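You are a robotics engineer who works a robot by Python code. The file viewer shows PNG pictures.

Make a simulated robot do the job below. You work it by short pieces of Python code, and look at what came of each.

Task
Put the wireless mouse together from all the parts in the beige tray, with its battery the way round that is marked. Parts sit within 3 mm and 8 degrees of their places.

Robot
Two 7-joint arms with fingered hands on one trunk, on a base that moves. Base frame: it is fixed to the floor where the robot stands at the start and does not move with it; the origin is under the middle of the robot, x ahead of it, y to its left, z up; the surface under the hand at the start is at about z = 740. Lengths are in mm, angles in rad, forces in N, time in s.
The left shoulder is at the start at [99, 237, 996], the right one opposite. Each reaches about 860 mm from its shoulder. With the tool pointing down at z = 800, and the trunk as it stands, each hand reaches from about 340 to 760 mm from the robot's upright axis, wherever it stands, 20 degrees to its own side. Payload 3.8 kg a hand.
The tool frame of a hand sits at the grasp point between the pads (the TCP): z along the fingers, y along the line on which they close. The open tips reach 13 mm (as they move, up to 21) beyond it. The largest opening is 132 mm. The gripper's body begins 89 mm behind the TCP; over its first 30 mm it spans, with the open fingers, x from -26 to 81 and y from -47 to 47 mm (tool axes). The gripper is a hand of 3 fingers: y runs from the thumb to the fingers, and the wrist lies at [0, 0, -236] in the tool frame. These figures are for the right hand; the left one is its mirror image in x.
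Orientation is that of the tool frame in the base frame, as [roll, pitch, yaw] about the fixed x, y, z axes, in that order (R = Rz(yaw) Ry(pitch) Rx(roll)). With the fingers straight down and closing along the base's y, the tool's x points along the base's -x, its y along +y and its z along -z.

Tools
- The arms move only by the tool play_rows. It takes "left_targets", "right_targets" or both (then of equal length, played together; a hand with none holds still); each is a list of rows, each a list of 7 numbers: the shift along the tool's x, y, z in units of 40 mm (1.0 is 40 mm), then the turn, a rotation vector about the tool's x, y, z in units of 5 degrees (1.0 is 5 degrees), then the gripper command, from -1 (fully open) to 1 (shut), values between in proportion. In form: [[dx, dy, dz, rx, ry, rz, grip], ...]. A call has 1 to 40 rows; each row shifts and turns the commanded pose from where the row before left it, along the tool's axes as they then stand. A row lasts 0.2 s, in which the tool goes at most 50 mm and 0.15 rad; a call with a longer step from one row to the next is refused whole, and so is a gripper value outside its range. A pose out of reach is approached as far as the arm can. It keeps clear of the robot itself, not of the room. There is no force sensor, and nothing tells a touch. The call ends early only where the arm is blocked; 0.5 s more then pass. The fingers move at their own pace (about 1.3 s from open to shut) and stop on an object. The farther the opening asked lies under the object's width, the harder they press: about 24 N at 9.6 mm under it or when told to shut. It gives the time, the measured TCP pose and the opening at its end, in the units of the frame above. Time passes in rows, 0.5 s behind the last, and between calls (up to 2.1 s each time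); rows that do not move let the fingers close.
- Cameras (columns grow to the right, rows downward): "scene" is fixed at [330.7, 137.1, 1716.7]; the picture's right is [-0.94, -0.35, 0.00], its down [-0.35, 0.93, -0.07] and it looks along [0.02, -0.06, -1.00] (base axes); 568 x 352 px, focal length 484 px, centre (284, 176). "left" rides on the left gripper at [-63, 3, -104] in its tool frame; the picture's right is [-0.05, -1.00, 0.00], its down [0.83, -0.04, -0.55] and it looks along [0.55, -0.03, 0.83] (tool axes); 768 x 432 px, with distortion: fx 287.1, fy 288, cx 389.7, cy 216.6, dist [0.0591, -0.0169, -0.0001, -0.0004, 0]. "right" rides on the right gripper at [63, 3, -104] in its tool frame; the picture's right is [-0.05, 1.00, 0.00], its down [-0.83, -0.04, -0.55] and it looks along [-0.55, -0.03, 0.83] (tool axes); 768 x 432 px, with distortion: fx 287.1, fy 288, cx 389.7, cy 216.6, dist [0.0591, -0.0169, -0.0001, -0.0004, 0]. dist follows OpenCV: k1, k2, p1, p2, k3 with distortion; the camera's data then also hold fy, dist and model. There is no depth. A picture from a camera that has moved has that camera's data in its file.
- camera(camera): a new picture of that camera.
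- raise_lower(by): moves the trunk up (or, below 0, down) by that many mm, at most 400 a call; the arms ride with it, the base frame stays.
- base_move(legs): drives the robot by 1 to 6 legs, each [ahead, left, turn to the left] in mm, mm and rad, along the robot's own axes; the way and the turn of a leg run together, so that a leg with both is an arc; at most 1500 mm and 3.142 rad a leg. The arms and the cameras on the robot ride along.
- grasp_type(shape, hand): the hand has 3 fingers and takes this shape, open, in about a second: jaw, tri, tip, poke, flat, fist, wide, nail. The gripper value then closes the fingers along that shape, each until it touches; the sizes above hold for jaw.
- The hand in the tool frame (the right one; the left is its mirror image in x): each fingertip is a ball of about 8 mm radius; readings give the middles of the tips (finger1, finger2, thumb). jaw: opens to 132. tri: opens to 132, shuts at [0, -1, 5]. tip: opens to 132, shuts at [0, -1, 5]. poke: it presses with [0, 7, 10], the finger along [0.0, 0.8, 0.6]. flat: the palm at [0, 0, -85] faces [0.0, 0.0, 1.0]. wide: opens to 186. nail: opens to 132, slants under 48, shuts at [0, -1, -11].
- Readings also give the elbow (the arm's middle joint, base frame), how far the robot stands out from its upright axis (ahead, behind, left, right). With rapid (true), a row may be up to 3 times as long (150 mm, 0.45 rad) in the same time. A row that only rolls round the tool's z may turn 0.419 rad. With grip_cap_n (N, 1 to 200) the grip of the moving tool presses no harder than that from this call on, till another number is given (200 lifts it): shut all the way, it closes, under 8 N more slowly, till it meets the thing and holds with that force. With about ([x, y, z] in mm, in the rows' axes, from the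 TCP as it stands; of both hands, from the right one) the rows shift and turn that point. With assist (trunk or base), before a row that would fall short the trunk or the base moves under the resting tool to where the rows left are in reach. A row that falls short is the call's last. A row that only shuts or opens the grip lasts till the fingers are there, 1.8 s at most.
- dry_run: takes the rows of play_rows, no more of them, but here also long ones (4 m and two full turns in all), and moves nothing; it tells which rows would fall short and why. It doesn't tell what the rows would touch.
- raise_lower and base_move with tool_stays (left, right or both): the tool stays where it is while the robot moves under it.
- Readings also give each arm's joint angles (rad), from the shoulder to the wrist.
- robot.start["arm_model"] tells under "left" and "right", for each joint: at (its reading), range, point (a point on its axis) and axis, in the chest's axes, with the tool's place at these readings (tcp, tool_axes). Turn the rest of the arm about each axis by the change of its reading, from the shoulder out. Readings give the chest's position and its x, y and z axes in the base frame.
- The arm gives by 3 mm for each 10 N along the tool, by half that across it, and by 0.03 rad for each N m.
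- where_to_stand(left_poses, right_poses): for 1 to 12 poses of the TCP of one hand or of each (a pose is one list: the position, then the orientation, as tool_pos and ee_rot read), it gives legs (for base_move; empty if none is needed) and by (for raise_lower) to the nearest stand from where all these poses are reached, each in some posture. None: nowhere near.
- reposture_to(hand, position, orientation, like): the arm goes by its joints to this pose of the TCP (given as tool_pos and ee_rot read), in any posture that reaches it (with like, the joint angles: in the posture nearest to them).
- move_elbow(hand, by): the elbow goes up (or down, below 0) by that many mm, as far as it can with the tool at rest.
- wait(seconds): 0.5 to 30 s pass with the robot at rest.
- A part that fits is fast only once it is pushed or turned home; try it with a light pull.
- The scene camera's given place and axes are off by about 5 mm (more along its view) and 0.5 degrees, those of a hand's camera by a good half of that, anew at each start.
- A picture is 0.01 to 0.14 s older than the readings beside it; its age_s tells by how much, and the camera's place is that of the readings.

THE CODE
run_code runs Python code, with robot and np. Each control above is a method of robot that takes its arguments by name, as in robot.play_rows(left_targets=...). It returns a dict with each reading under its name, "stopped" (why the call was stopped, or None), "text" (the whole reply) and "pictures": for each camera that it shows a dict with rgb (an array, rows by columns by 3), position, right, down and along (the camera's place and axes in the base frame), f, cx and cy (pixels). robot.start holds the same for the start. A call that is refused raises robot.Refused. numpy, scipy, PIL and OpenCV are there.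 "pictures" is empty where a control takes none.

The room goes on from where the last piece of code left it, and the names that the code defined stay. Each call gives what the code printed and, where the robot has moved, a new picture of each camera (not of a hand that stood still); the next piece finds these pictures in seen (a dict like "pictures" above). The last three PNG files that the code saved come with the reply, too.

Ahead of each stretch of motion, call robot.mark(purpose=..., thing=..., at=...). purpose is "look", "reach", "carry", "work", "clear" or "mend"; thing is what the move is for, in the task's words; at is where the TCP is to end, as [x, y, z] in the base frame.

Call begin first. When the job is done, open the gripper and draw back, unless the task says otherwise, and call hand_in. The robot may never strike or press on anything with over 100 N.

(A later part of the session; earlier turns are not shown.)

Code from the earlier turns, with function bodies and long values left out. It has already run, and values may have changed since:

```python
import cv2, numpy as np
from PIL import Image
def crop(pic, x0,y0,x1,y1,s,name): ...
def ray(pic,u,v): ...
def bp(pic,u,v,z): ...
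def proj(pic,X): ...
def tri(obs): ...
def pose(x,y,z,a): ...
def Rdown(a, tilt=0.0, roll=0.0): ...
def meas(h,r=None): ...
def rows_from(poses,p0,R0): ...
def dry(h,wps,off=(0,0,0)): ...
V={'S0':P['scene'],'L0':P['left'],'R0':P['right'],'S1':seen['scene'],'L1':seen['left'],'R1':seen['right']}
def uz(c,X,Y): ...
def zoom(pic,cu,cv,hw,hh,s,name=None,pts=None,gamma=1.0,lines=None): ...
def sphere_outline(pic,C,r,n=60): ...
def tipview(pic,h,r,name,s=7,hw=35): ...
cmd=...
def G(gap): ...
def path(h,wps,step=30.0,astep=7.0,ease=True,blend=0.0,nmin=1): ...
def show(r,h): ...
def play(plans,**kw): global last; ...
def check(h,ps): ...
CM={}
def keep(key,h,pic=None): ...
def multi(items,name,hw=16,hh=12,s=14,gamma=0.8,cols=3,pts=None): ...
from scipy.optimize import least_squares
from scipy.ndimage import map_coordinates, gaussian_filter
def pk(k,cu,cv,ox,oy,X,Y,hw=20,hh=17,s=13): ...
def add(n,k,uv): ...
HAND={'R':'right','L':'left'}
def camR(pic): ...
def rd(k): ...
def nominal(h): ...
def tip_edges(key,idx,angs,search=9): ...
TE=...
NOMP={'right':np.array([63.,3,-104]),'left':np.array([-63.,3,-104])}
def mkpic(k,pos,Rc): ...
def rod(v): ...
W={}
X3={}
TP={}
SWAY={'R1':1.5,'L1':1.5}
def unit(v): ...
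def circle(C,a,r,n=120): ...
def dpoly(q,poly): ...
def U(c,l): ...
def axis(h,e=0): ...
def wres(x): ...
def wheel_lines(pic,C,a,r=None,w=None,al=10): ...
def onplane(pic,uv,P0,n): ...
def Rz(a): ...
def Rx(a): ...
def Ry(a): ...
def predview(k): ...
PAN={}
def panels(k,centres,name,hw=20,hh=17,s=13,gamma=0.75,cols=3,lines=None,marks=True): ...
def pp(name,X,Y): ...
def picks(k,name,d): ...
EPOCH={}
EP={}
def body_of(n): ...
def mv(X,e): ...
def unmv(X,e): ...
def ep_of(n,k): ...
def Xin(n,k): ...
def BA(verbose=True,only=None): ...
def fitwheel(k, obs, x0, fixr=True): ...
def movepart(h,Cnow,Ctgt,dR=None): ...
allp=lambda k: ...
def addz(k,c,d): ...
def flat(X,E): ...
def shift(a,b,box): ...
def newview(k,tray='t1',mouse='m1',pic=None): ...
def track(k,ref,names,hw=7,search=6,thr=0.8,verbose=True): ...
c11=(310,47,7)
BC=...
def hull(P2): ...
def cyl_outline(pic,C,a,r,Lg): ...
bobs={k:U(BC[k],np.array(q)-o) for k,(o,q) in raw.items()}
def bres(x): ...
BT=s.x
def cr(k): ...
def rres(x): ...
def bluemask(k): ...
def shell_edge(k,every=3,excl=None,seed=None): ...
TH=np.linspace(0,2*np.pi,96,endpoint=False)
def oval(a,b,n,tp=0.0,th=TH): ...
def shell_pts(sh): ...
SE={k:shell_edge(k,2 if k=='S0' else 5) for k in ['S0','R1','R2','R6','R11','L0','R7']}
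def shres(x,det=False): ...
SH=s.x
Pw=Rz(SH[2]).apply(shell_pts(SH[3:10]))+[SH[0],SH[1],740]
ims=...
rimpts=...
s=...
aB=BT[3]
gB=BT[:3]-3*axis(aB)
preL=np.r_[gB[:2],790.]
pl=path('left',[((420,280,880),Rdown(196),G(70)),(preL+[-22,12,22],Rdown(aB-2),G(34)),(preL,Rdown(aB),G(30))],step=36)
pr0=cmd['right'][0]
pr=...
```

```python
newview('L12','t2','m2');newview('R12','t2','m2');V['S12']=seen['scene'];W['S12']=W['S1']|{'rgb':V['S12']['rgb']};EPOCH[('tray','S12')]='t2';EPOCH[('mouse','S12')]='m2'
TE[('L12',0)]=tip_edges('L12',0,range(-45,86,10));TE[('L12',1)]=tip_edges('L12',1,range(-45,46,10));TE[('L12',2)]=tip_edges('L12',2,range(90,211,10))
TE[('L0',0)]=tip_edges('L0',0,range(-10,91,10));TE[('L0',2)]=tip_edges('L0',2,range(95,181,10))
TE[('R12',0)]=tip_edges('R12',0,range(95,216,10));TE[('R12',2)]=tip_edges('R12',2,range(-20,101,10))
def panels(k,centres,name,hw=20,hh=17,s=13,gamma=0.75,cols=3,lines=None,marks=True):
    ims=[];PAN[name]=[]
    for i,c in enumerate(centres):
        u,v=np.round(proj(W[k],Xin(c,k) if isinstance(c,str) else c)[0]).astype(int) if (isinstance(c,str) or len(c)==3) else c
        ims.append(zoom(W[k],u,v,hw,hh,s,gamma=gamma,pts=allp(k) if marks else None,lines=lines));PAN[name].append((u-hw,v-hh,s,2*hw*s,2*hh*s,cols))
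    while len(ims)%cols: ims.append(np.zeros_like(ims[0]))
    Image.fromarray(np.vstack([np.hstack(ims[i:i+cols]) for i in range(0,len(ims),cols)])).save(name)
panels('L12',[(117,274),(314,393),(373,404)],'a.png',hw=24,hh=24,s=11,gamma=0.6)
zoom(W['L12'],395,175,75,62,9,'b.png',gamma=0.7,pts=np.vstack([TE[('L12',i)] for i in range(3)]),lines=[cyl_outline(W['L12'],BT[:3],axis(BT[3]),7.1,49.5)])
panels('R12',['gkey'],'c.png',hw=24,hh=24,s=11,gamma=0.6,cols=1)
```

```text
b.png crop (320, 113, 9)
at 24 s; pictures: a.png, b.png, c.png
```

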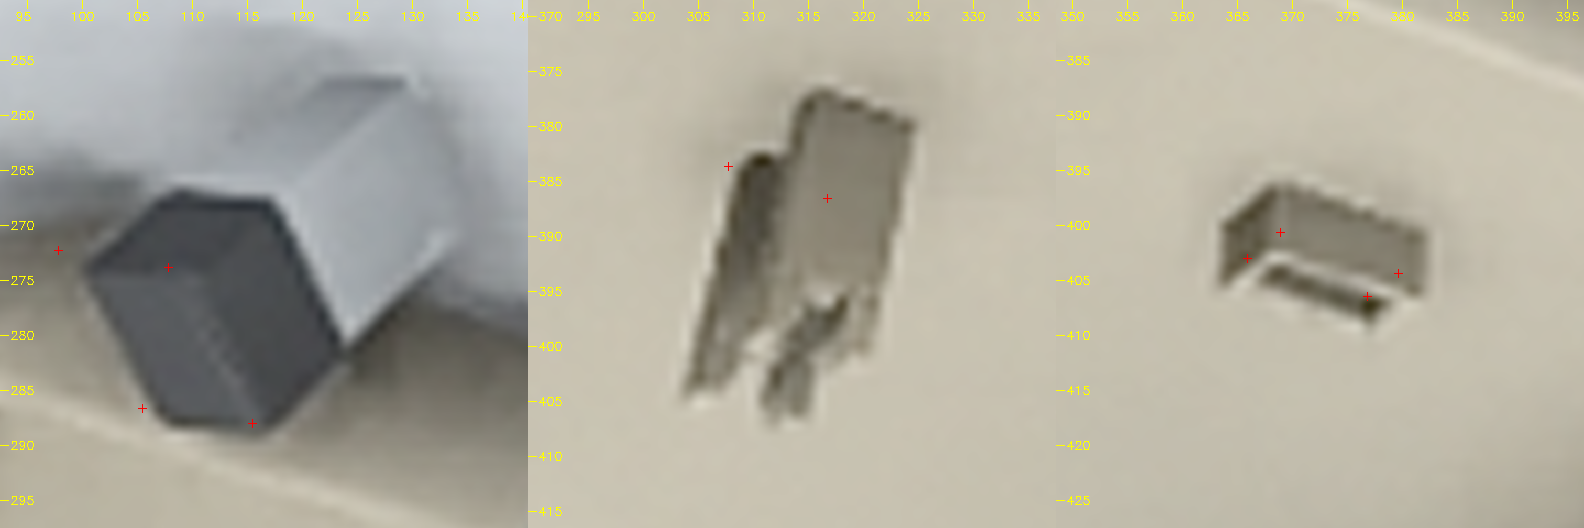

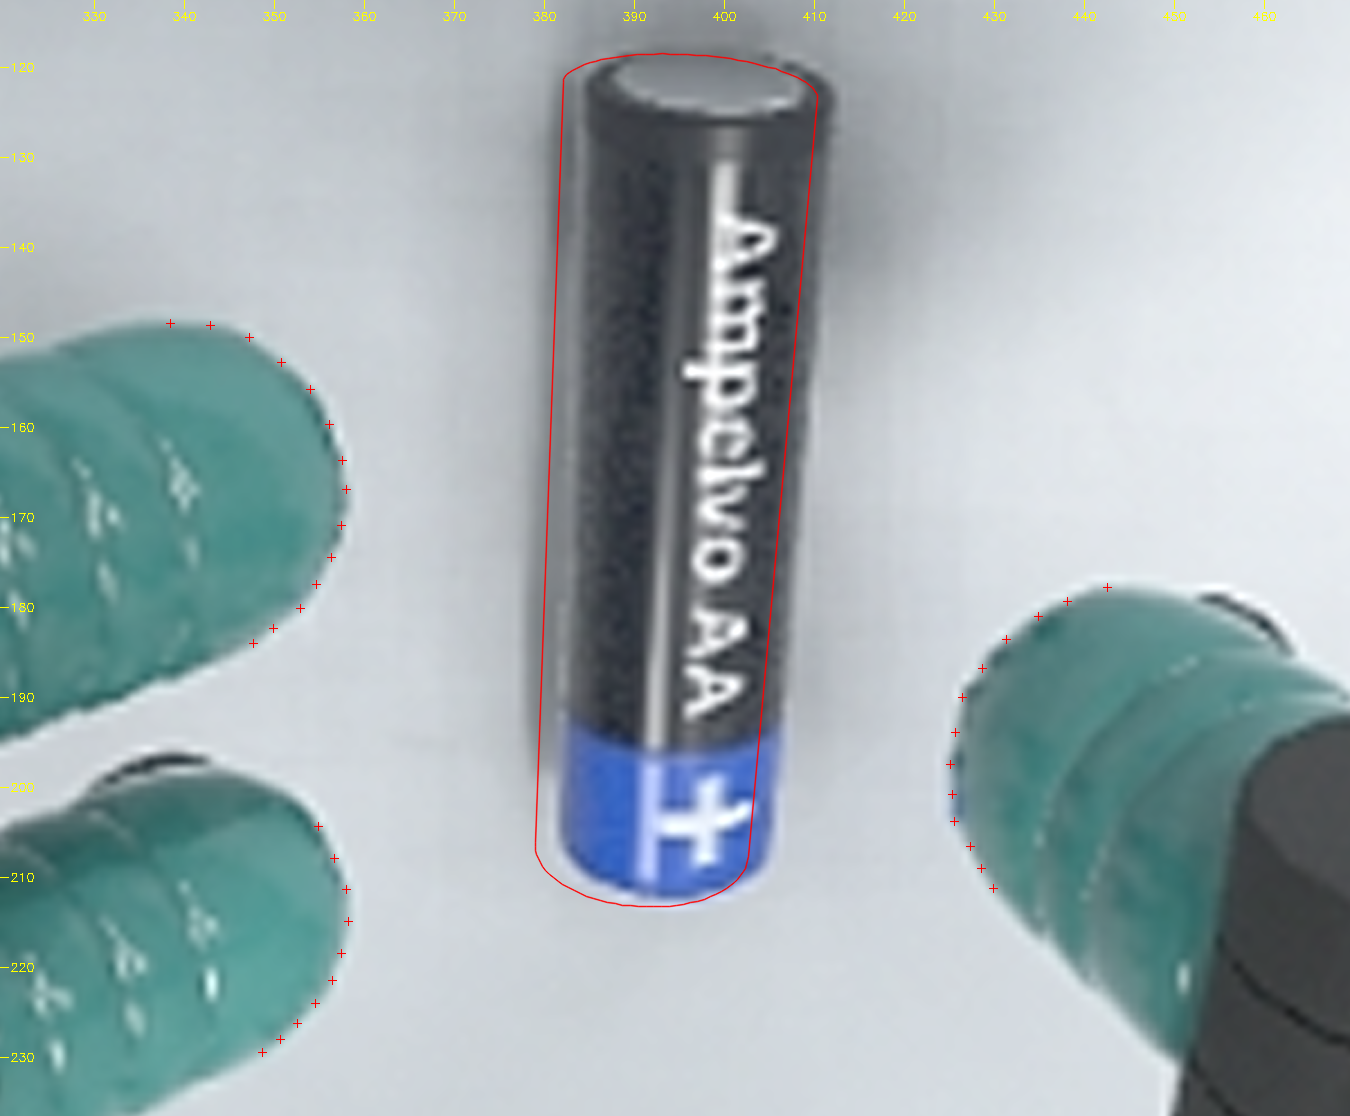

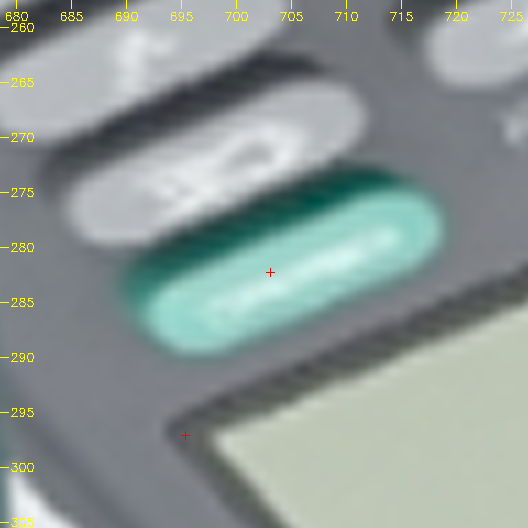

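```python
picks('L12','a.png',dict(rc_pp=(82,270),rc_pm=(186,277),rc_mp=(165,425),rc_mm=(268,437),si_pp=(1273,262),si_pm=(1392,303)))
picks('R12','c.png',dict(gkey=(294,271),disp=(210,436)))
add('bplus','L12',uz((320,113,9),703,822));add('bplus','R0',uz(BC['R0'],1195-972,602-432));add('bplus','S1',uz(BC['S1'],779-486,637-432));add('bplus','R1',uz(BC['R1'],205,202))
BA()
bobs['L12']=U((320,113,9),[(584,92),(610,66),(700,53),(800,72),(834,105),(822,250),(800,500),(779,760),(765,858),(720,892),(660,900),(600,885),(561,835),(565,730),(574,450),(581,200)])
s=least_squares(bres,BT,loss='soft_l1',f_scale=0.4);BT=s.x;print(BT,np.std(s.fun))
p,R=TP['L12'];print('battery in tool',R.T@(BT[:3]-p),'tool',p,'err',p-cmd['left'][0])
```

```text
cost 206.9 n 567 it 4
right [-0.4  1.2 -1.9  0.4 -0.9  0.9] [0.4 0.4 0.5 2.3 1.9 1.3]
left [ 1.5  0.9 -0.2 -0.7 -2.2 -0.9] [0.5 0.4 0.5 2.3 1.7 1.6]
scene [ 0.6  0.4  6.4 -3.6 -3.1  0.1] rtip 7.84
R8[ 0.   0.5  0.  -0.7 -1.1  1.2]; R9[-0.  -0.3 -0.2 -1.   0.3 -0.3]; R11[-0.4  0.3 -0.1  1.2 -0.4 -0.1]; L12[ 0.1  0.5 -0.2 -0.5  0.6 -0.1]; R12[ 0.2 -0.4 -0.2  0.6  0.4 -0.6]
{'m1': array([0.3, 0.9, 5.5]), 'm2': array([ 0.3, -2.9, -8.5]), 't1': array([-0.1,  1.2,  3.5]), 't2': array([  2.2,   2.4, -13.3])}
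[594.644 171.835 747.066 212.56    6.955  49.066] 0.3784019079526513
battery in tool [ 4.226 -2.359 42.585] tool [596.908 175.985 789.664] err [ 1.096  2.141 -0.336]
at 24 s; pictures: none, as the robot has not moved
```

```python
aB=BT[3];gB=np.r_[(BT[:3]-2.5*axis(aB))[:2],754.5]
err=np.array([0.9,1.6,-0.3]);q=gB-err;RB=Rdown(aB)
robot.mark(purpose='reach',thing='battery',at=gB.round(1).tolist())
ps=path('left',[(q+[0,0,18],RB,G(28)),(q,RB,G(26))],step=11)
ps+=[(q,RB,G(26)),(q,RB,G(4))]
r=play({'left':ps},grip_cap_n=15)
```

```text
left t 26.6 stopped None pos [595.8 171.7 753.8] cmd [595.85 171.58 754.8 ] d [-0.1  0.1 -1. ] rot err(deg, base) [ 0.17 -0.1  -0.21]
  gap 9.6 tips [[-12.0, 11.3, 4.7], [12.4, 11.5, 5.0], [1.1, -12.7, 3.8]] q [2.051, 0.463, -1.197, 0.623, -1.696, 1.585, -0.408]
at 27 s; pictures: scene, left
```

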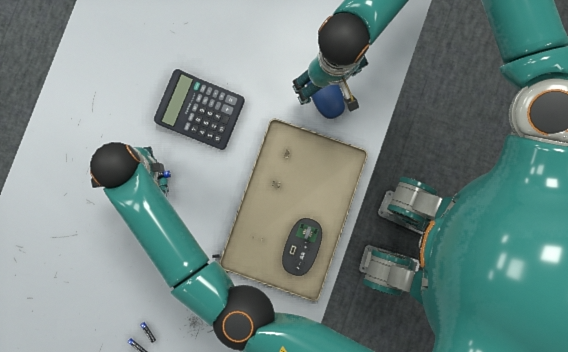

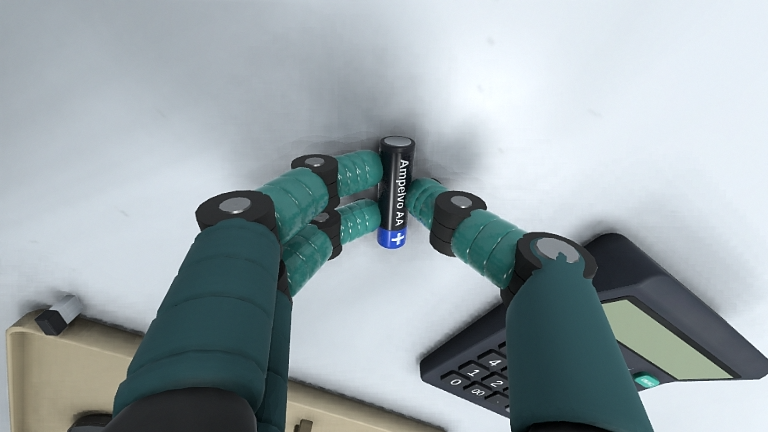

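```python
newview('L13','t2','m2')
def cradle(e): 
    return mv(np.mean([X3[n] for n in ['m_p1','m_p2','m_p3','m_p4']],0),EP[e])
cc=cradle('m2');print(cc)
RC=Ry(-7)*Rdown(271)
tgt=np.array([cc[0],cc[1]+2.5,797])
p0=cmd['left'][0].copy();g=cmd['left'][2]
ps=[(p0+[0,0,5],RB,g),(p0+[-2,0,16],RB,g)]
save=list(cmd['left']);cmd['left']=[ps[-1][0],RB,g]
ps+=path('left',[(p0+[-25,4,48],Rdown(aB+5),None),(tgt+[35,-5,18],Ry(-6)*Rdown(266),None),(tgt,RC,None)],step=33)
cmd['left']=save
print(len(ps),check('left',ps+[(tgt-[0,0,35],RC,g)]))
```

```text
[267.351 215.494 758.319]
14 every row is in reach
left fingertips at the last pose, as now bent (base frame): [[257.0, 230.0, 755.0], [258.0, 206.0, 755.0], [282.0, 218.0, 760.0]]
at 27 s; pictures: scene
```

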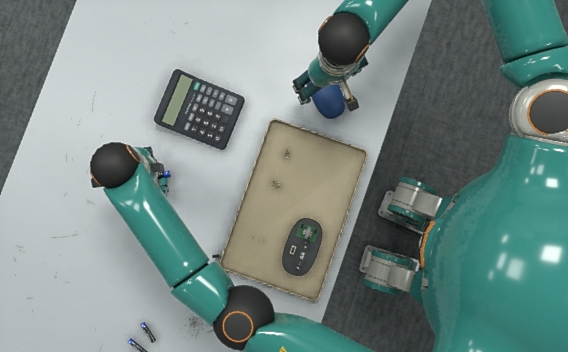

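```python
robot.mark(purpose='carry',thing='battery',at=[267.3,218,770])
r=play({'left':ps})
```

```text
left t 29.8 stopped None pos [267.5 220.4 794.6] cmd [267.35 217.99 797.  ] d [ 0.1  2.4 -2.4] rot err(deg, base) [ 0.01 -0.08 -0.03]
  gap 9.6 tips [[-12.0, 11.3, 4.7], [12.4, 11.5, 5.0], [0.4, -13.1, 3.3]] q [1.871, 1.082, -1.065, 2.484, -1.604, 1.695, 1.831]
at 30 s; pictures: scene, left
```

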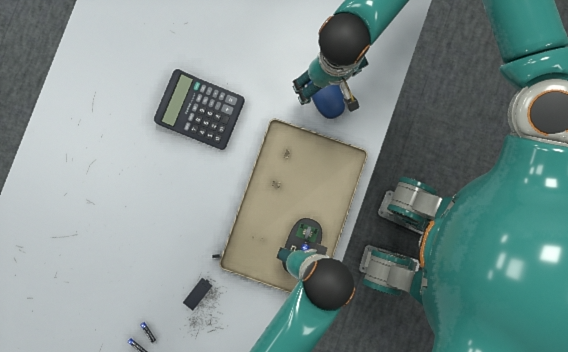

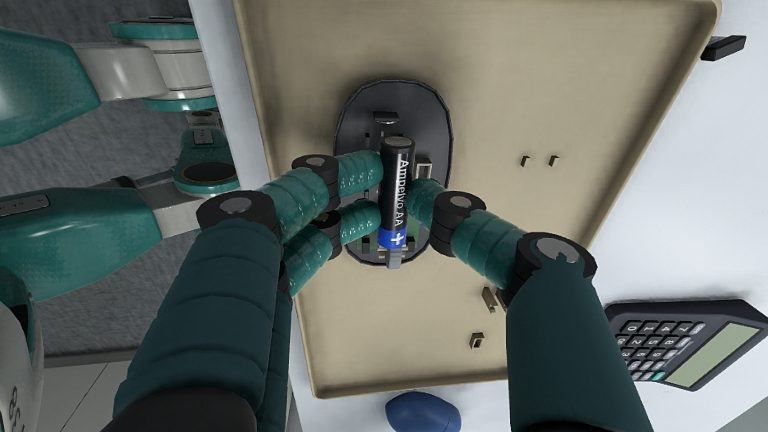

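```python
newview('L14','t2','m2');V['S14']=seen['scene']
zoom(W['L14'],395,135,62,58,11,'a.png',gamma=0.55,pts=allp('L14'))
zoom(W['L14'],392,228,50,45,12,'b.png',gamma=0.55,pts=allp('L14'))
panels('L14',['post_n','post_f',(724,48),'t_fb_p','si_mp'],'c.png',hw=24,hh=20,s=11,gamma=0.6)
print(shift(V['L13'],V['L14'],(386,155,412,245)))
```

```text
a.png crop (333, 77, 11)
b.png crop (342, 183, 12)
(0.553, array([-1.158, -1.261], dtype=float32))
at 30 s; pictures: a.png, b.png, c.png
```

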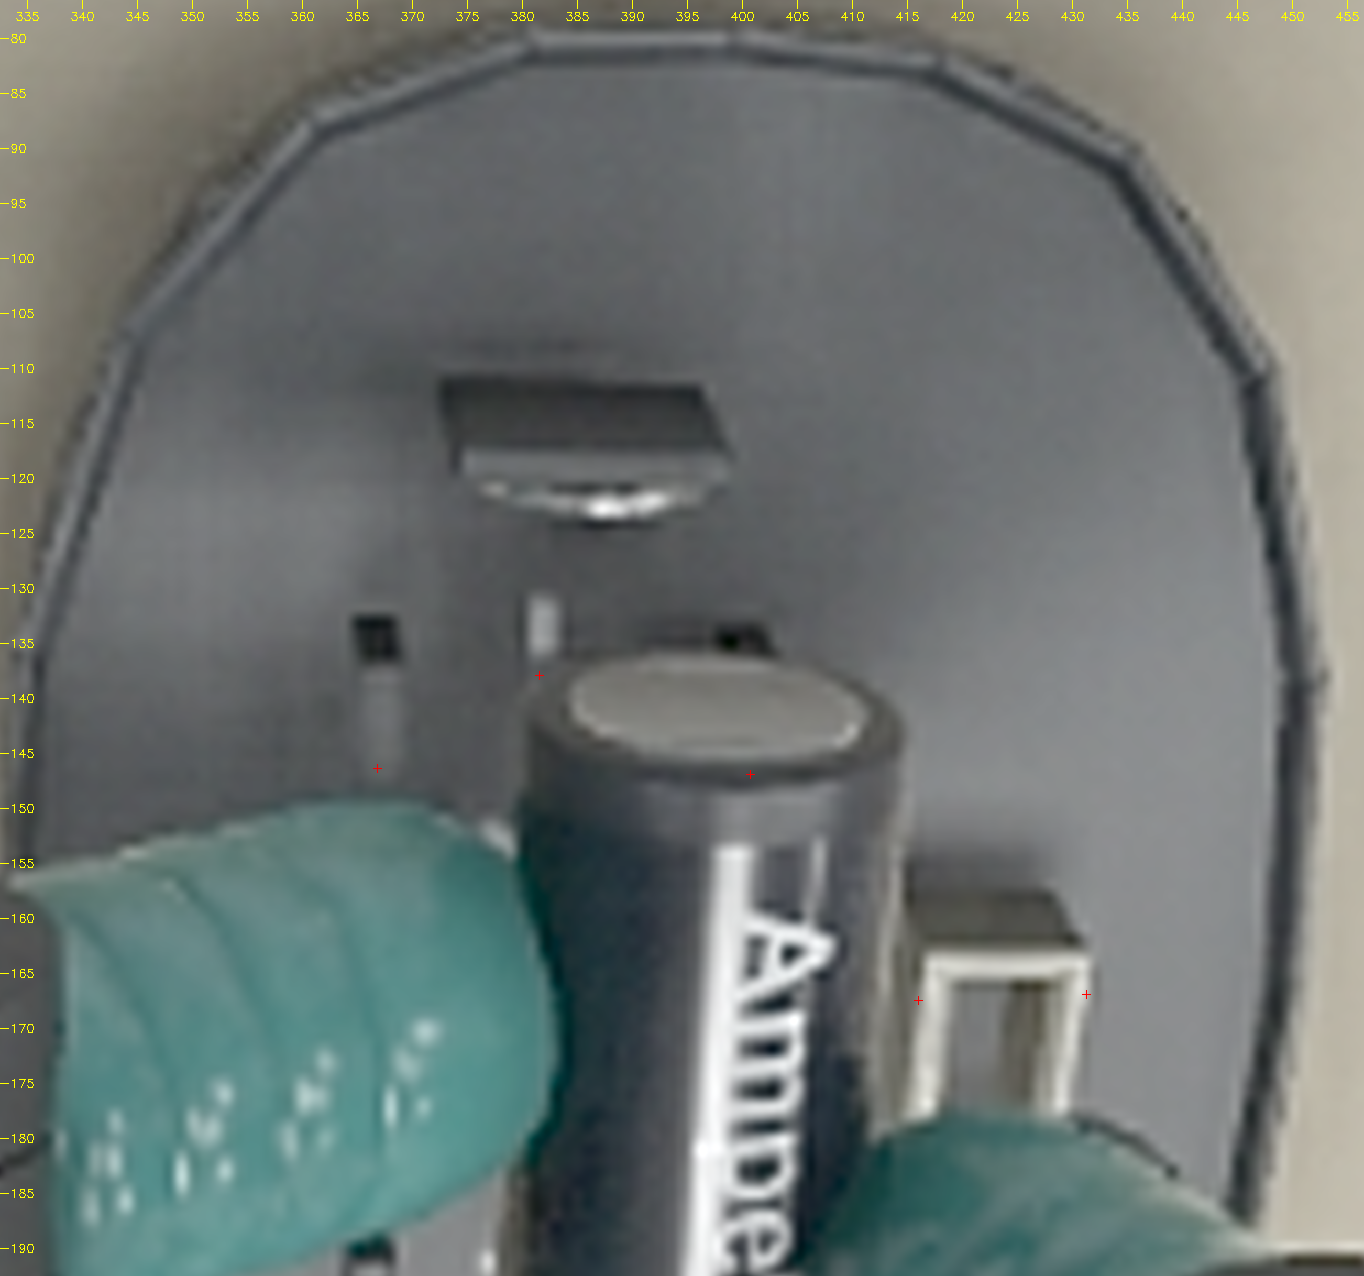

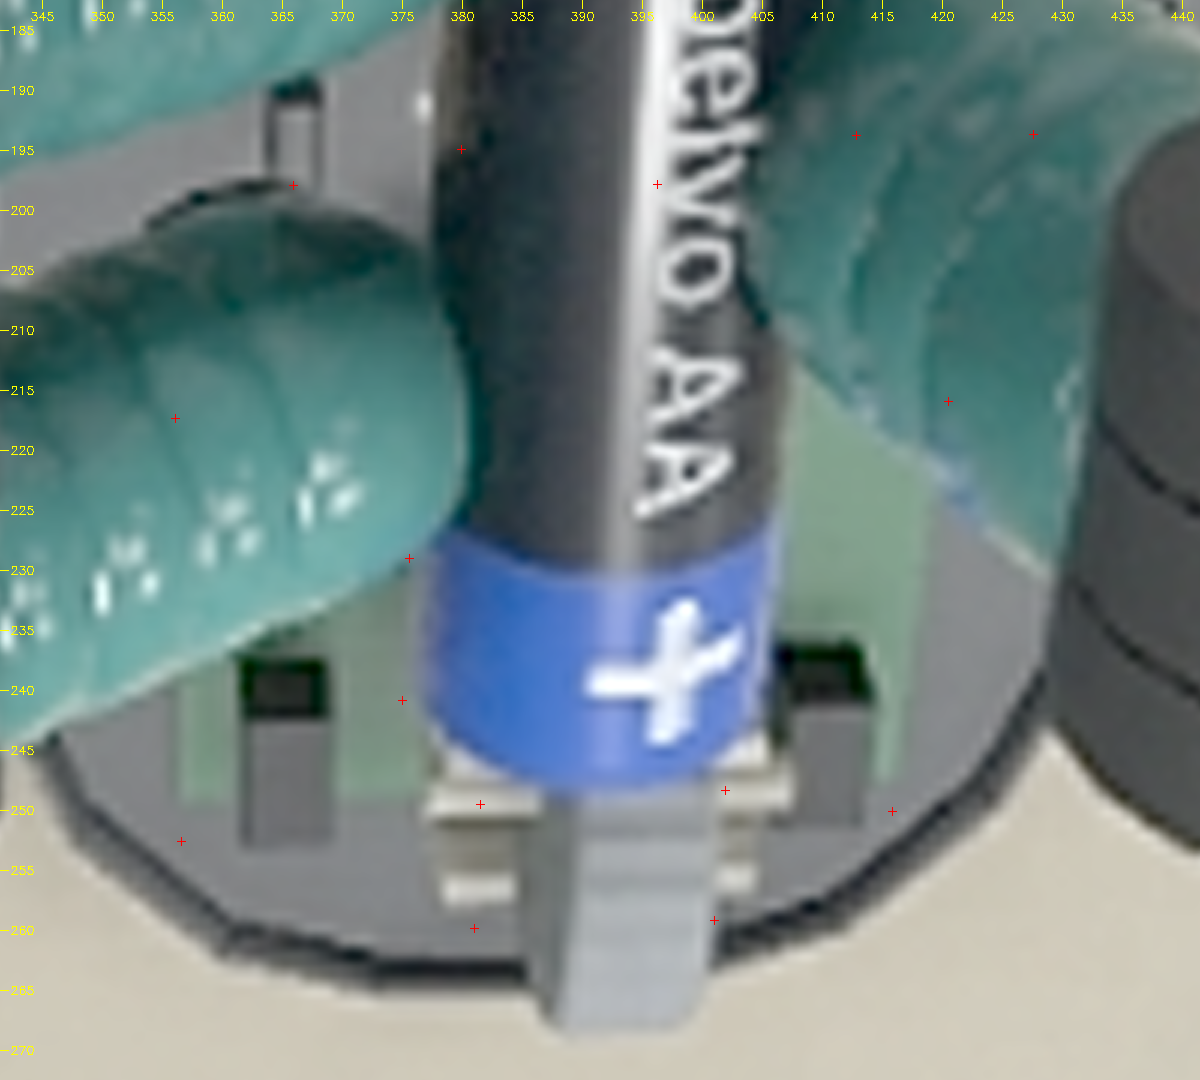

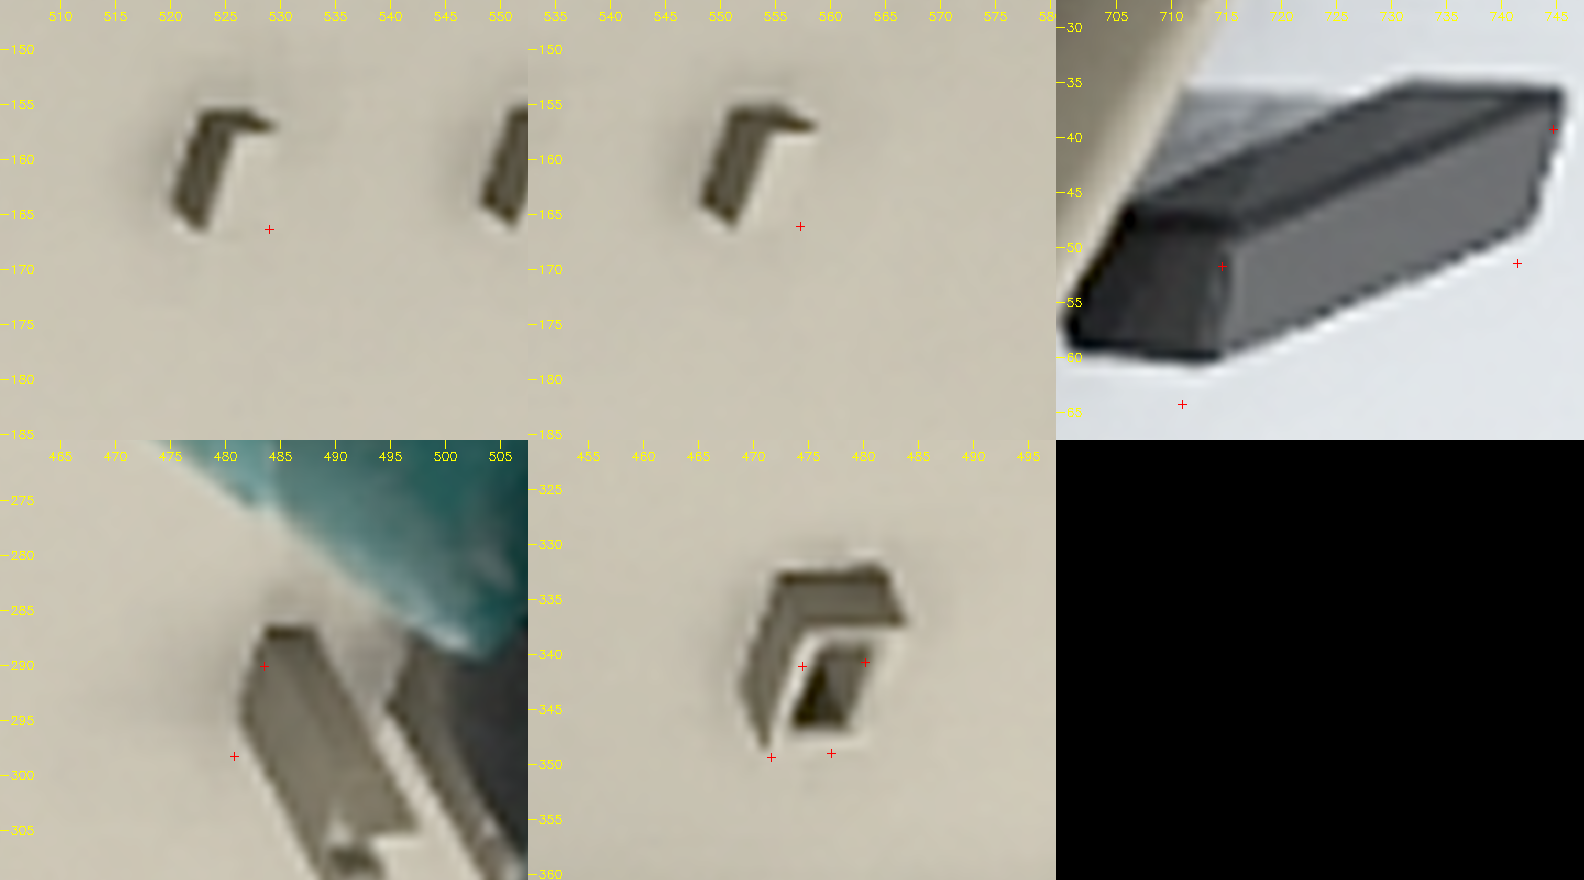

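```python
for k in V:
    if k[0] in 'LR' and k in CM:
        h=HAND[k[0]];p,R=meas(h,rd(k));print(k,'read-cmd',(p-CM[k][0]).round(1),'cam-cmd',(V[k]['position']-R.apply(NOMP[h])-CM[k][0]).round(1),'BA-cmd',(TP[k][0]-CM[k][0]).round(1),V[k]['age_s'])
ca=(333,77,11);cb=(342,183,12)
addz('L14',ca,dict(minus=(543,625),m_p3=(381,718),so_rm=(924,952),so_rp=(1090,952)))
addz('L14',cb,dict(m_pcb_fm=(179,800),fk_fm=(478,890)))
picks('L14','c.png',dict(post_n=(240,180),post_f=(777,177),rc_mp=(1232,234),rc_pp=(1565,93),rc_pm=(1535,222),rc_mm=(1215,362),t_fb_p=(266,625),t_fb_m=(238,720),si_mp=(818,647),si_pp=(873,644),si_pm=(848,730),si_mm=(791,730)))
SWAY['L14']=2.5
BA()
```

```text
R2 read-cmd [-0.3  0.2 -0.6] cam-cmd [ 2.  -0.6 -1. ] BA-cmd [ 0.9 -0.2 -1.3] 0.033
R3 read-cmd [ 0.1 -0.9  0.2] cam-cmd [ 0.8 -0.1 -0.9] BA-cmd [ 0.5 -0.8  0.2] 0.039
R4 read-cmd [ 1.1 -0.  -0.5] cam-cmd [ 1.6  0.8 -0.9] BA-cmd [ 0.9 -0.2 -0.4] 0.048
R5 read-cmd [-0.5 -1.3 -0.2] cam-cmd [ 0.6 -0.3  0.7] BA-cmd [ 0.4 -1.3  0.3] 0.021
R6 read-cmd [ 0.6 -0.6  0. ] cam-cmd [ 1.5 -1.6 -0.4] BA-cmd [ 1.1 -0.9  0.1] 0.027
R7 read-cmd [ 2.  -2.6  0.6] cam-cmd [ 2.  -1.  -0.5] BA-cmd [ 1.9 -2.   0.2] 0.049
L7 read-cmd [ 0.3 -0.5  0.2] cam-cmd [0.  2.5 1.1] BA-cmd [ 0.5 -0.2  0.5] 0.023
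R8 read-cmd [ 1.6 -1.6  0.1] cam-cmd [ 1.1 -0.1 -0.7] BA-cmd [ 1.6 -1.1  0.1] 0.02
R9 read-cmd [ 1.4 -0.1  1.5] cam-cmd [2.  0.6 0.8] BA-cmd [ 1.3 -0.4  1.3] 0.025
R10 read-cmd [-0.6 -1.5 -0.7] cam-cmd [ 1.4 -1.5 -0.2] BA-cmd [-0.6 -1.5 -0.7] 0.049
R11 read-cmd [ 2.7 -2.7  0.6] cam-cmd [ 1.7 -2.6  0.9] BA-cmd [ 2.3 -2.4  0.5] 0.05
L12 read-cmd [ 1.   1.7 -0.1] cam-cmd [ 1.8  2.9 -0.6] BA-cmd [ 1.1  2.1 -0.3] 0.039
R12 read-cmd [ 1.2 -0.2  2.2] cam-cmd [ 2.4 -0.6  1.6] BA-cmd [ 1.4 -0.6  2. ] 0.031
L13 read-cmd [-0.1  0.1 -1. ] cam-cmd [ 1.8  2.9 -0.8] BA-cmd [-0.1  0.1 -1. ] 0.033
L14 read-cmd [ 0.1  2.4 -2.4] cam-cmd [-0.1  1.9 -1.9] BA-cmd [ 0.1  2.4 -2.4] 0.029
cost 238.9 n 609 it 5
right [-0.7  1.2 -1.7  2.2 -0.5  0.9] [0.4 0.3 0.5 2.  1.8 1.3]
left [ 1.8  1.  -0.2  0.3 -1.8 -0.6] [0.4 0.4 0.5 1.8 1.5 1.4]
scene [ 0.6  0.6  5.7 -3.6 -3.   0.4] rtip 7.85
R9[-0.1 -0.2 -0.3 -0.9  0.3 -0.4]; R11[-0.6  0.6 -0.3  1.4 -0.2 -0.1]; L12[-0.1  0.4 -0.3 -0.4  0.4 -0.2]; R12[ 0.2 -0.3 -0.2  0.6  0.4 -0.6]; L14[-0.3 -1.5  0.7 -1.3  0.1  1. ]
{'m1': array([0.2, 0.9, 5.9]), 'm2': array([ 0. , -2.7, -8.8]), 't1': array([-0.1,  1.3,  3.5]), 't2': array([0.1, 1.4, 4.6])}
  big L0 si_pp [0.4 0.9]
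  big L14 rc_mm [-1.   0.1]
at 30 s; pictures: none, as the robot has not moved
```

```python
def fitbatt(k,sil,face,x0,zt,sz=0.7):
    def f(x):
        a=axis(x[3],x[4]);r=[dpoly(sil,cyl_outline(W[k],x[:3],a,BT[4],BT[5]))]
        if face is not None: r.append(dpoly(face,proj(W[k],circle(x[:3]-a*BT[5]/2,a,BT[4]))))
        p,R=TP[k];r.append([((R.T@(x[:3]-p))[2]-zt)/sz*0.3]);return np.concatenate(r)
    s=least_squares(f,x0,loss='soft_l1',f_scale=0.4);p,R=TP[k]
    print(k,'batt',s.x.round(2),'in tool',(R.T@(s.x[:3]-p)).round(2),'res',np.std(s.fun).round(2),'sd',(np.sqrt(np.diag(np.linalg.inv(s.jac.T@s.jac)))*0.3).round(2));return s.x
sil=np.vstack([U(ca,[(527,720),(580,668),(690,651),(830,678),(905,735),(521,820),(497,1250),(908,850),(898,1080)]),U(cb,[(433,150),(425,600),(422,690),(470,752),(540,785),(610,793),(690,778),(750,735),(772,680),(781,540),(792,380)])])
face=U(ca,[(600,770),(720,787),(840,776)])
b14=fitbatt('L14',sil,face,[268,216,788,271,0],7.2)
def mframe(e):
    a=mv(X3['m_p1']+X3['m_p2'],EP[e]*[2,2,0]*0+0) # unused
    F=lambda n:mv(X3[n],EP[e])
    fw=unit((F('m_p1')+F('m_p2')-F('m_p3')-F('m_p4'))*[1,1,0]+(F('pcb_fp')+F('m_pcb_fm')-F('pcb_rp')-F('pcb_rm'))*[1,1,0]+(F('plus')-F('minus'))*[1,1,0]+1.5*np.cross((F('pcb_rp')+F('pcb_fp')-F('pcb_rm')-F('m_pcb_fm')),[0,0,1])*[1,1,0])
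    return np.degrees(np.arctan2(fw[1],fw[0]))%360
cc=cradle('m2');hm=mframe('m2');print('cradle',cc,'heading',hm,'floor',X3['plus'][2],'plus/minus marks',Xin('plus','L14'),Xin('minus','L14'))
z0=X3['plus'][2]-0.2
for nm,q,z in [('wall base',(438,380),z0),('wall base',(700,386),z0),('wall top',(458,450),z0+10),('wall top',(735,455),z0+10),('spring tip',(608,521),z0+10.5)]: print(nm,bp(W['L14'],*uz(ca,*q),z).round(1))
print('minus face',b14[:3]-axis(*b14[3:5])*BT[5]/2)
```

```text
L14 batt [269.01 217.08 788.29 270.98   0.05] in tool [ 1.8  -0.9   7.15] res 0.55 sd [0.07 0.2  0.35 0.16 0.4 ]
cradle [267.127 215.811 758.24 ] heading 270.8181142116431 floor 752.6723362479518 plus/minus marks [267.071 199.759 752.672] [266.251 233.234 752.674]
wall base [261.  243.9 752.5]
wall base [272.8 244.1 752.5]
wall top [261.1 243.6 762.5]
wall top [272.9 243.8 762.5]
spring tip [267.6 241.1 763. ]
minus face [268.591 241.606 788.269]
at 30 s; pictures: none, as the robot has not moved
```

```python
def f(x):
    a=axis(x[3],x[4]);p,R=TP['L14']
    return np.r_[dpoly(sil,cyl_outline(W['L14'],x[:3],a,x[5],x[6])),dpoly(face,proj(W['L14'],circle(x[:3]-a*x[6]/2,a,x[5]))),((R.T@(x[:3]-p))[2]-7.2)]
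s=least_squares(f,np.r_[b14,7,49],loss='soft_l1',f_scale=0.4);print(s.x,s.fun.round(1))
a=axis(*b14[3:5])
zoom(W['L14'],395,192,35,65,9,'a.png',gamma=0.6,pts=np.vstack([sil,face]),lines=[cyl_outline(W['L14'],b14[:3],a,BT[4],BT[5]),proj(W['L14'],circle(b14[:3]-a*BT[5]/2,a,BT[4]))])
zoom(W['L13'],395,192,35,65,9,'b.png',gamma=0.6,lines=[cyl_outline(W['L14'],b14[:3],a,BT[4],BT[5])])
```

```text
[269.044 217.151 788.242 270.791   0.702   7.075  48.639] [ 0.4  0.1 -0.4  0.3  0.9  0.2 -0.6 -0.5 -1.8 -0.5  0.2  0.1  0.2 -0.1
 -0.1 -0.   0.1 -0.4  0.1  0.6 -0.3  0.   0.4 -0. ]
a.png crop (360, 127, 9)
b.png crop (360, 127, 9)
at 30 s; pictures: a.png, b.png
```

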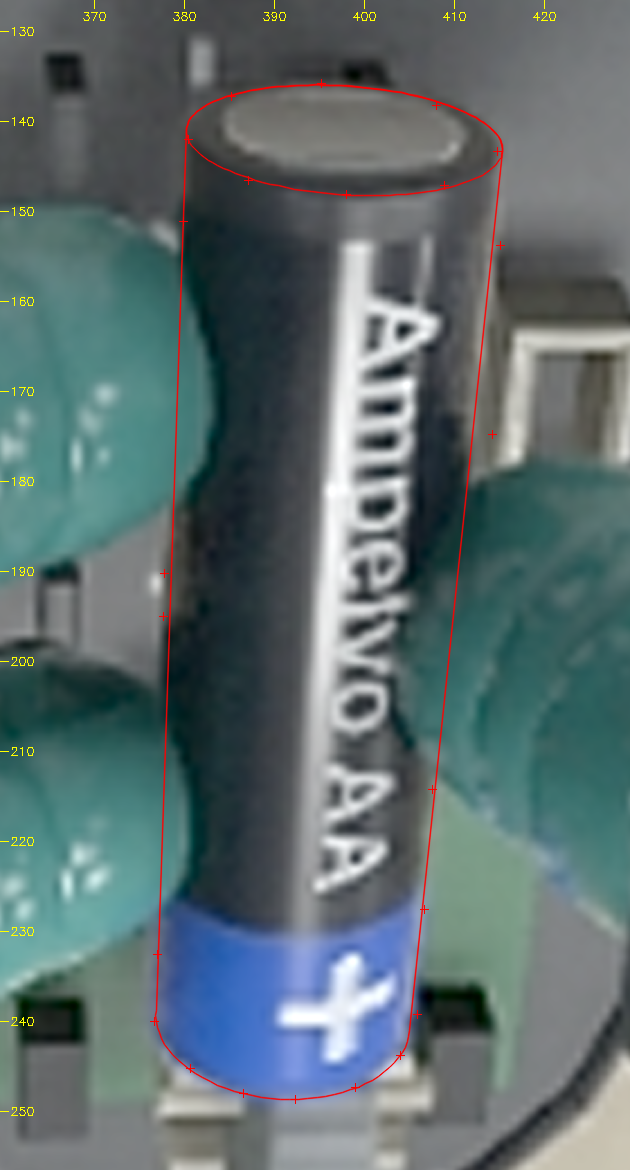

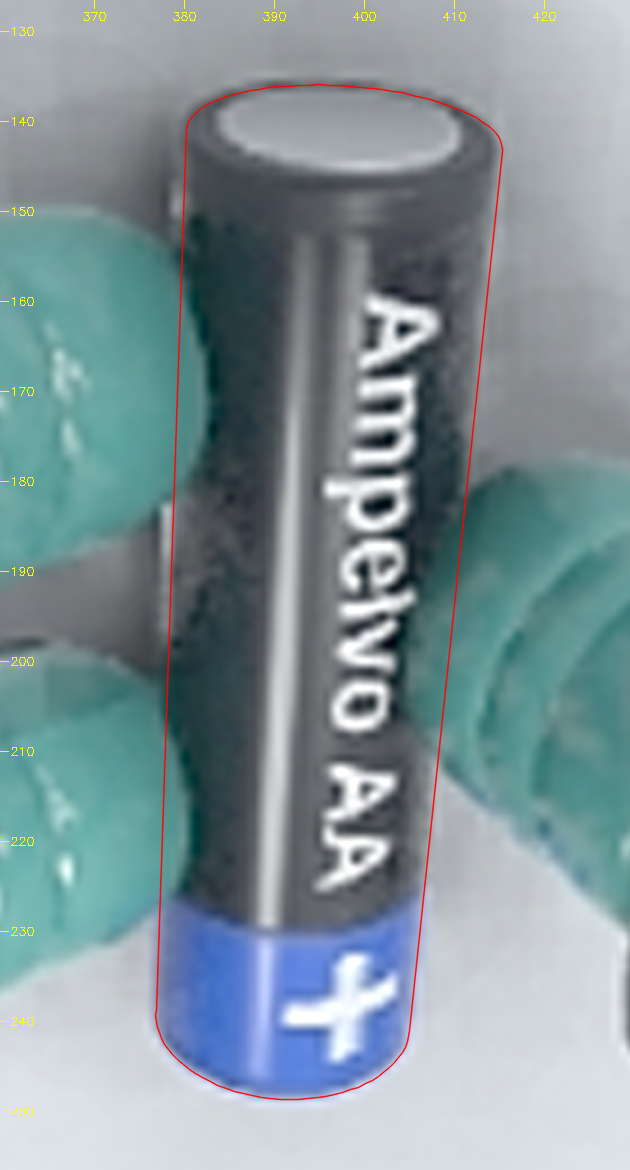

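```python
q,Q=movepart('left',b14[:3],[267.1,216.9,772.0],Rz(-0.1)*Ry(4))
robot.mark(purpose='carry',thing='battery',at=(q-[0,0,8]).round(1).tolist())
r=play({'left':path('left',[(q,Q,None)],step=6)})
```

```text
left t 31.0 stopped None pos [265.6 217.6 778.1] cmd [266.05 217.82 780.8 ] d [-0.5 -0.2 -2.7] rot err(deg, base) [-0.18  0.21  0.12]
  gap 9.6 tips [[-12.0, 11.3, 4.7], [12.4, 11.5, 5.0], [0.4, -13.1, 3.3]] q [1.826, 1.077, -1.079, 2.433, -1.595, 1.669, 1.778]
at 31 s; pictures: scene, left
```

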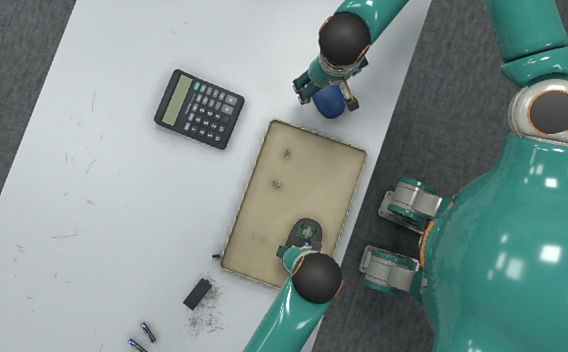

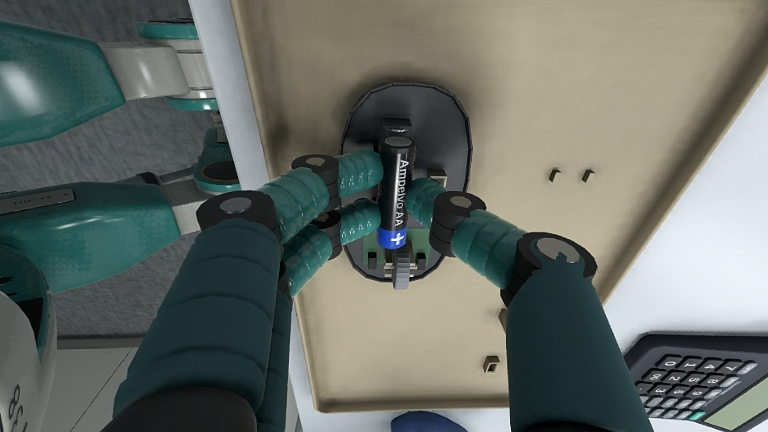

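```python
newview('L15','t2','m2');SWAY['L15']=1.5
track('L15','L14',['m_p3','so_rm','so_rp','m_pcb_fm','fk_fm','post_n','post_f','t_fb_p','si_mp','si_mm','rc_mp'],hw=6,search=7,thr=0.75)
BA()
def carried(kold,knew,C,Rm=None):
    p,R=TP[kold];p2,R2=TP[knew];D=R2@R.T;return p2+D@(np.array(C)-p),D
C,D=carried('L14','L15',b14[:3]);a=D@axis(*b14[3:5]);print('battery',C,a,'minus face',C-a*BT[5]/2,'cradle',cradle('m2'),'err',TP['L15'][0]-cmd['left'][0])
print(shift(V['L14'],V['L15'],(388,157,410,245)))
zoom(W['L15'],395,140,50,45,12,'a.png',gamma=0.55,pts=allp('L15'),lines=[cyl_outline(W['L15'],C,a,BT[4],BT[5])])
zoom(W['L15'],392,240,50,45,12,'b.png',gamma=0.55,pts=allp('L15'),lines=[cyl_outline(W['L15'],C,a,BT[4],BT[5])])
```

```text
L15 {'so_rp': ([-1.0, -1.3], 0.96), 'm_pcb_fm': ([-1.0, -1.5], 0.96), 'fk_fm': ([-0.5, -1.3], 0.81), 'post_n': ([-1.3, -1.5], 0.99), 'post_f': ([-1.3, -1.5], 0.99), 't_fb_p': ([-2.0, 0.8], 0.8), 'si_mp': ([-0.6, -0.8], 0.96), 'si_mm': ([-0.2, -1.9], 0.99)}
cost 268.8 n 631 it 3
right [-0.6  1.2 -1.7  1.9 -0.6  0.9] [0.4 0.3 0.5 2.  1.7 1.2]
left [ 1.8  1.  -0.2  0.2 -2.2 -0.7] [0.4 0.4 0.5 1.8 1.4 1.3]
scene [ 0.6  0.5  6.  -3.7 -2.9  0.3] rtip 7.85
R11[-0.6  0.6 -0.2  1.4 -0.2 -0.1]; L12[-0.   0.5 -0.4 -0.3  0.4 -0.2]; R12[ 0.2 -0.4 -0.2  0.5  0.4 -0.6]; L14[-0.3 -1.3  0.6 -1.6  0.1  0.8]; L15[ 0.4 -0.2  0.5 -0.1 -0.8 -0.1]
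{'m1': array([0.3, 0.9, 6.5]), 'm2': array([ 0.1, -2.6, -8.3]), 't1': array([-0.1,  1.3,  3.5]), 't2': array([0. , 1.4, 4.9])}
  big L0 si_pp [0.4 0.9]
  big L15 t_fb_p [ 1.1 -1.3]
  big L14 rc_mm [-1.   0.1]
battery [267.335 215.372 771.562] [ 0.017 -1.     0.001] minus face [266.916 239.902 771.526] cradle [267.088 215.949 758.117] err [-0.057 -0.435 -2.234]
(0.986, array([-0.445,  0.065], dtype=float32))
a.png crop (345, 95, 12)
b.png crop (342, 195, 12)
at 31 s; pictures: a.png, b.png
```

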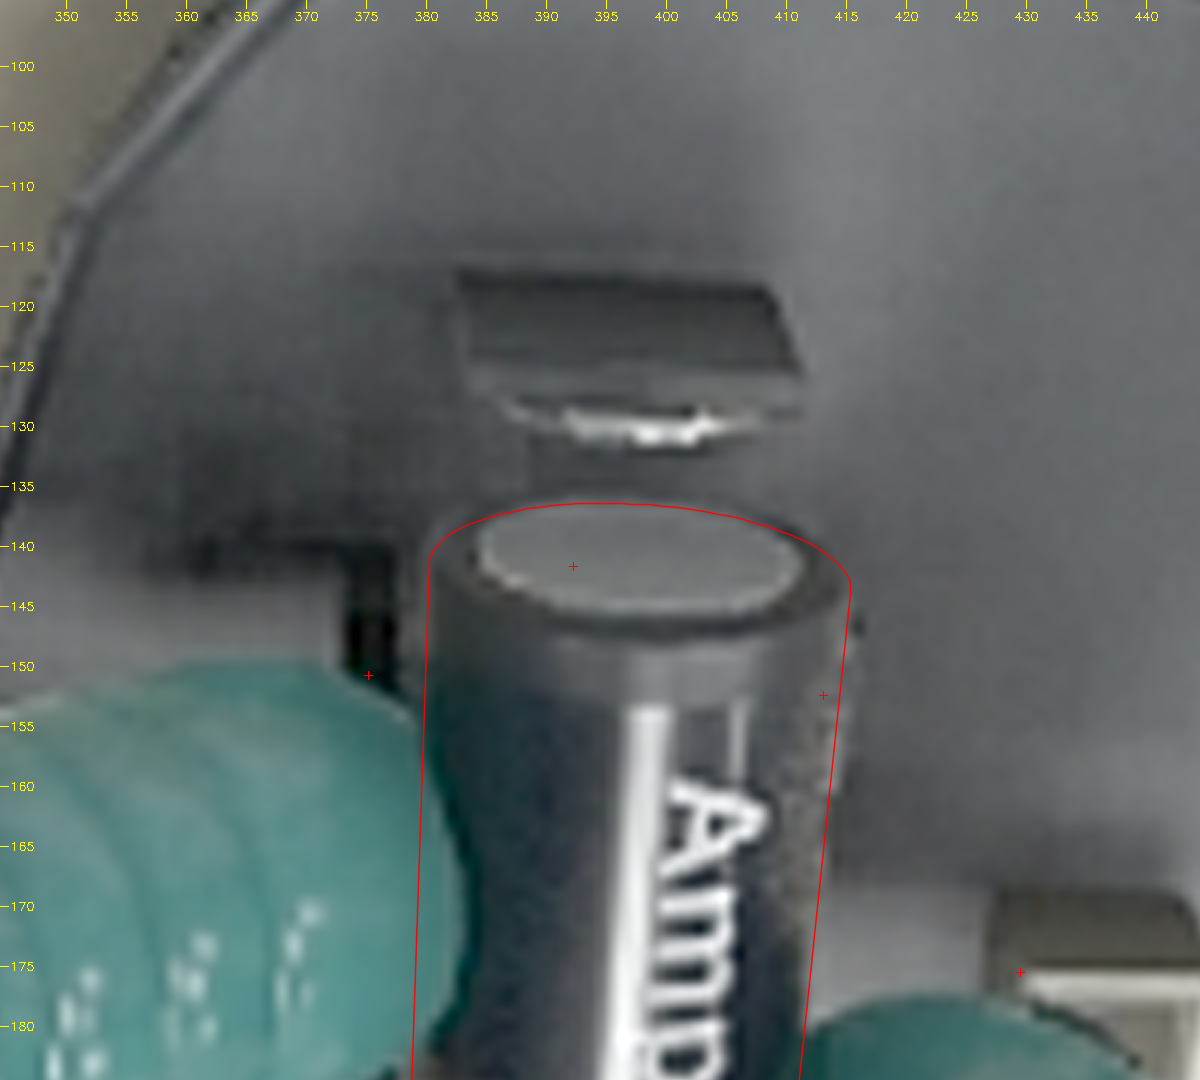

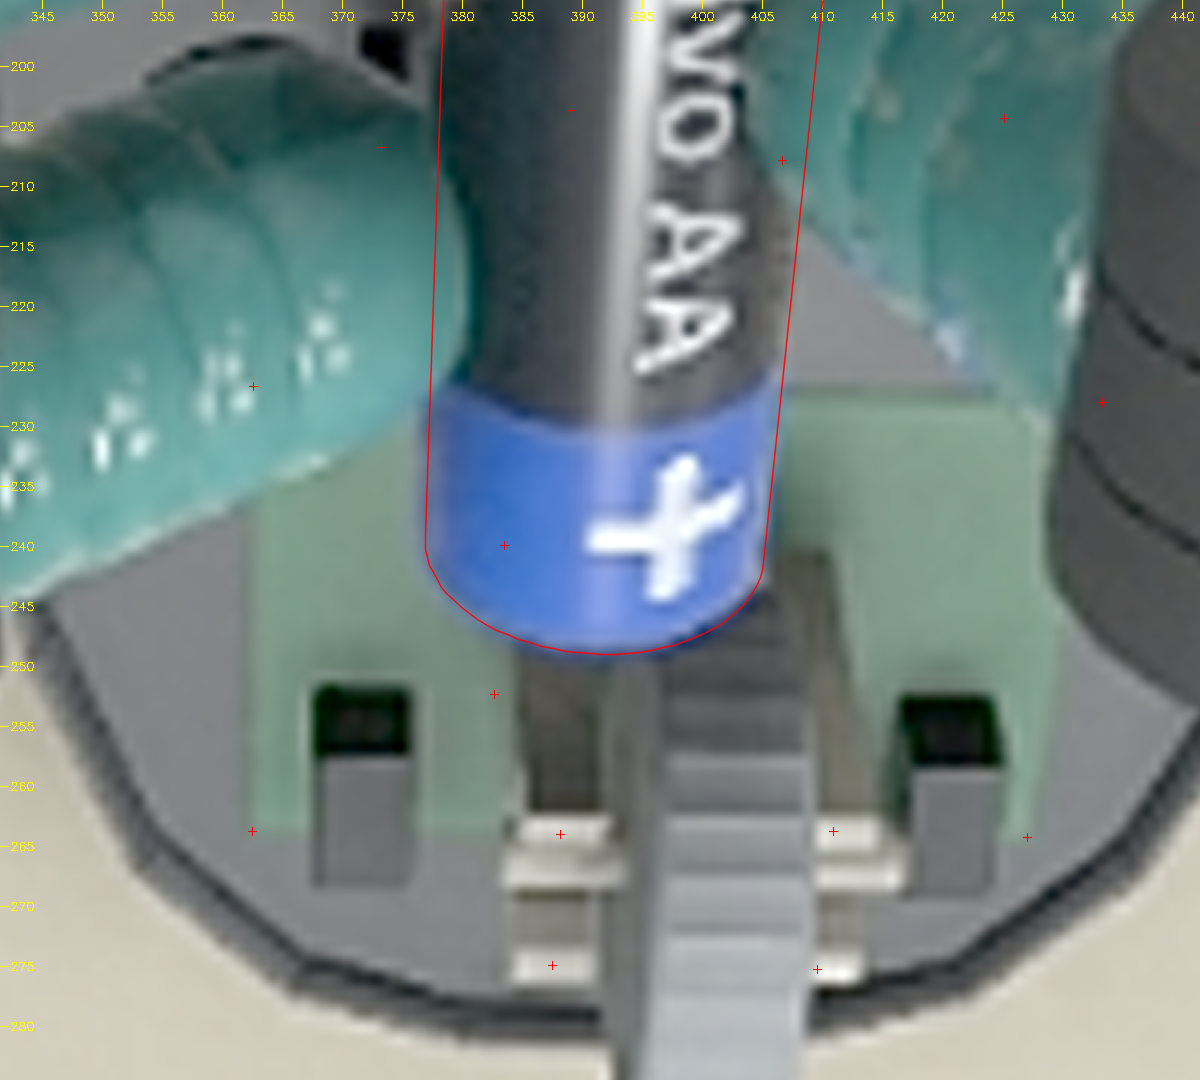

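```python
p0,R0,g=cmd['left']
r=play({'left':[(p0+[-0.2,1.5,-1.2],R0,g),(p0+[-0.2,1.6,-3.4],R0,g)]})
```

```text
left t 31.7 stopped None pos [267.2 220.4 778. ] cmd [265.85 219.42 777.4 ] d [1.3 1.  0.6] rot err(deg, base) [-0.23  0.04  0.12]
  gap 9.6 tips [[-12.0, 11.3, 4.7], [12.4, 11.5, 5.0], [0.4, -13.1, 3.3]] q [1.819, 1.086, -1.079, 2.436, -1.599, 1.665, 1.772]
at 32 s; pictures: scene
```

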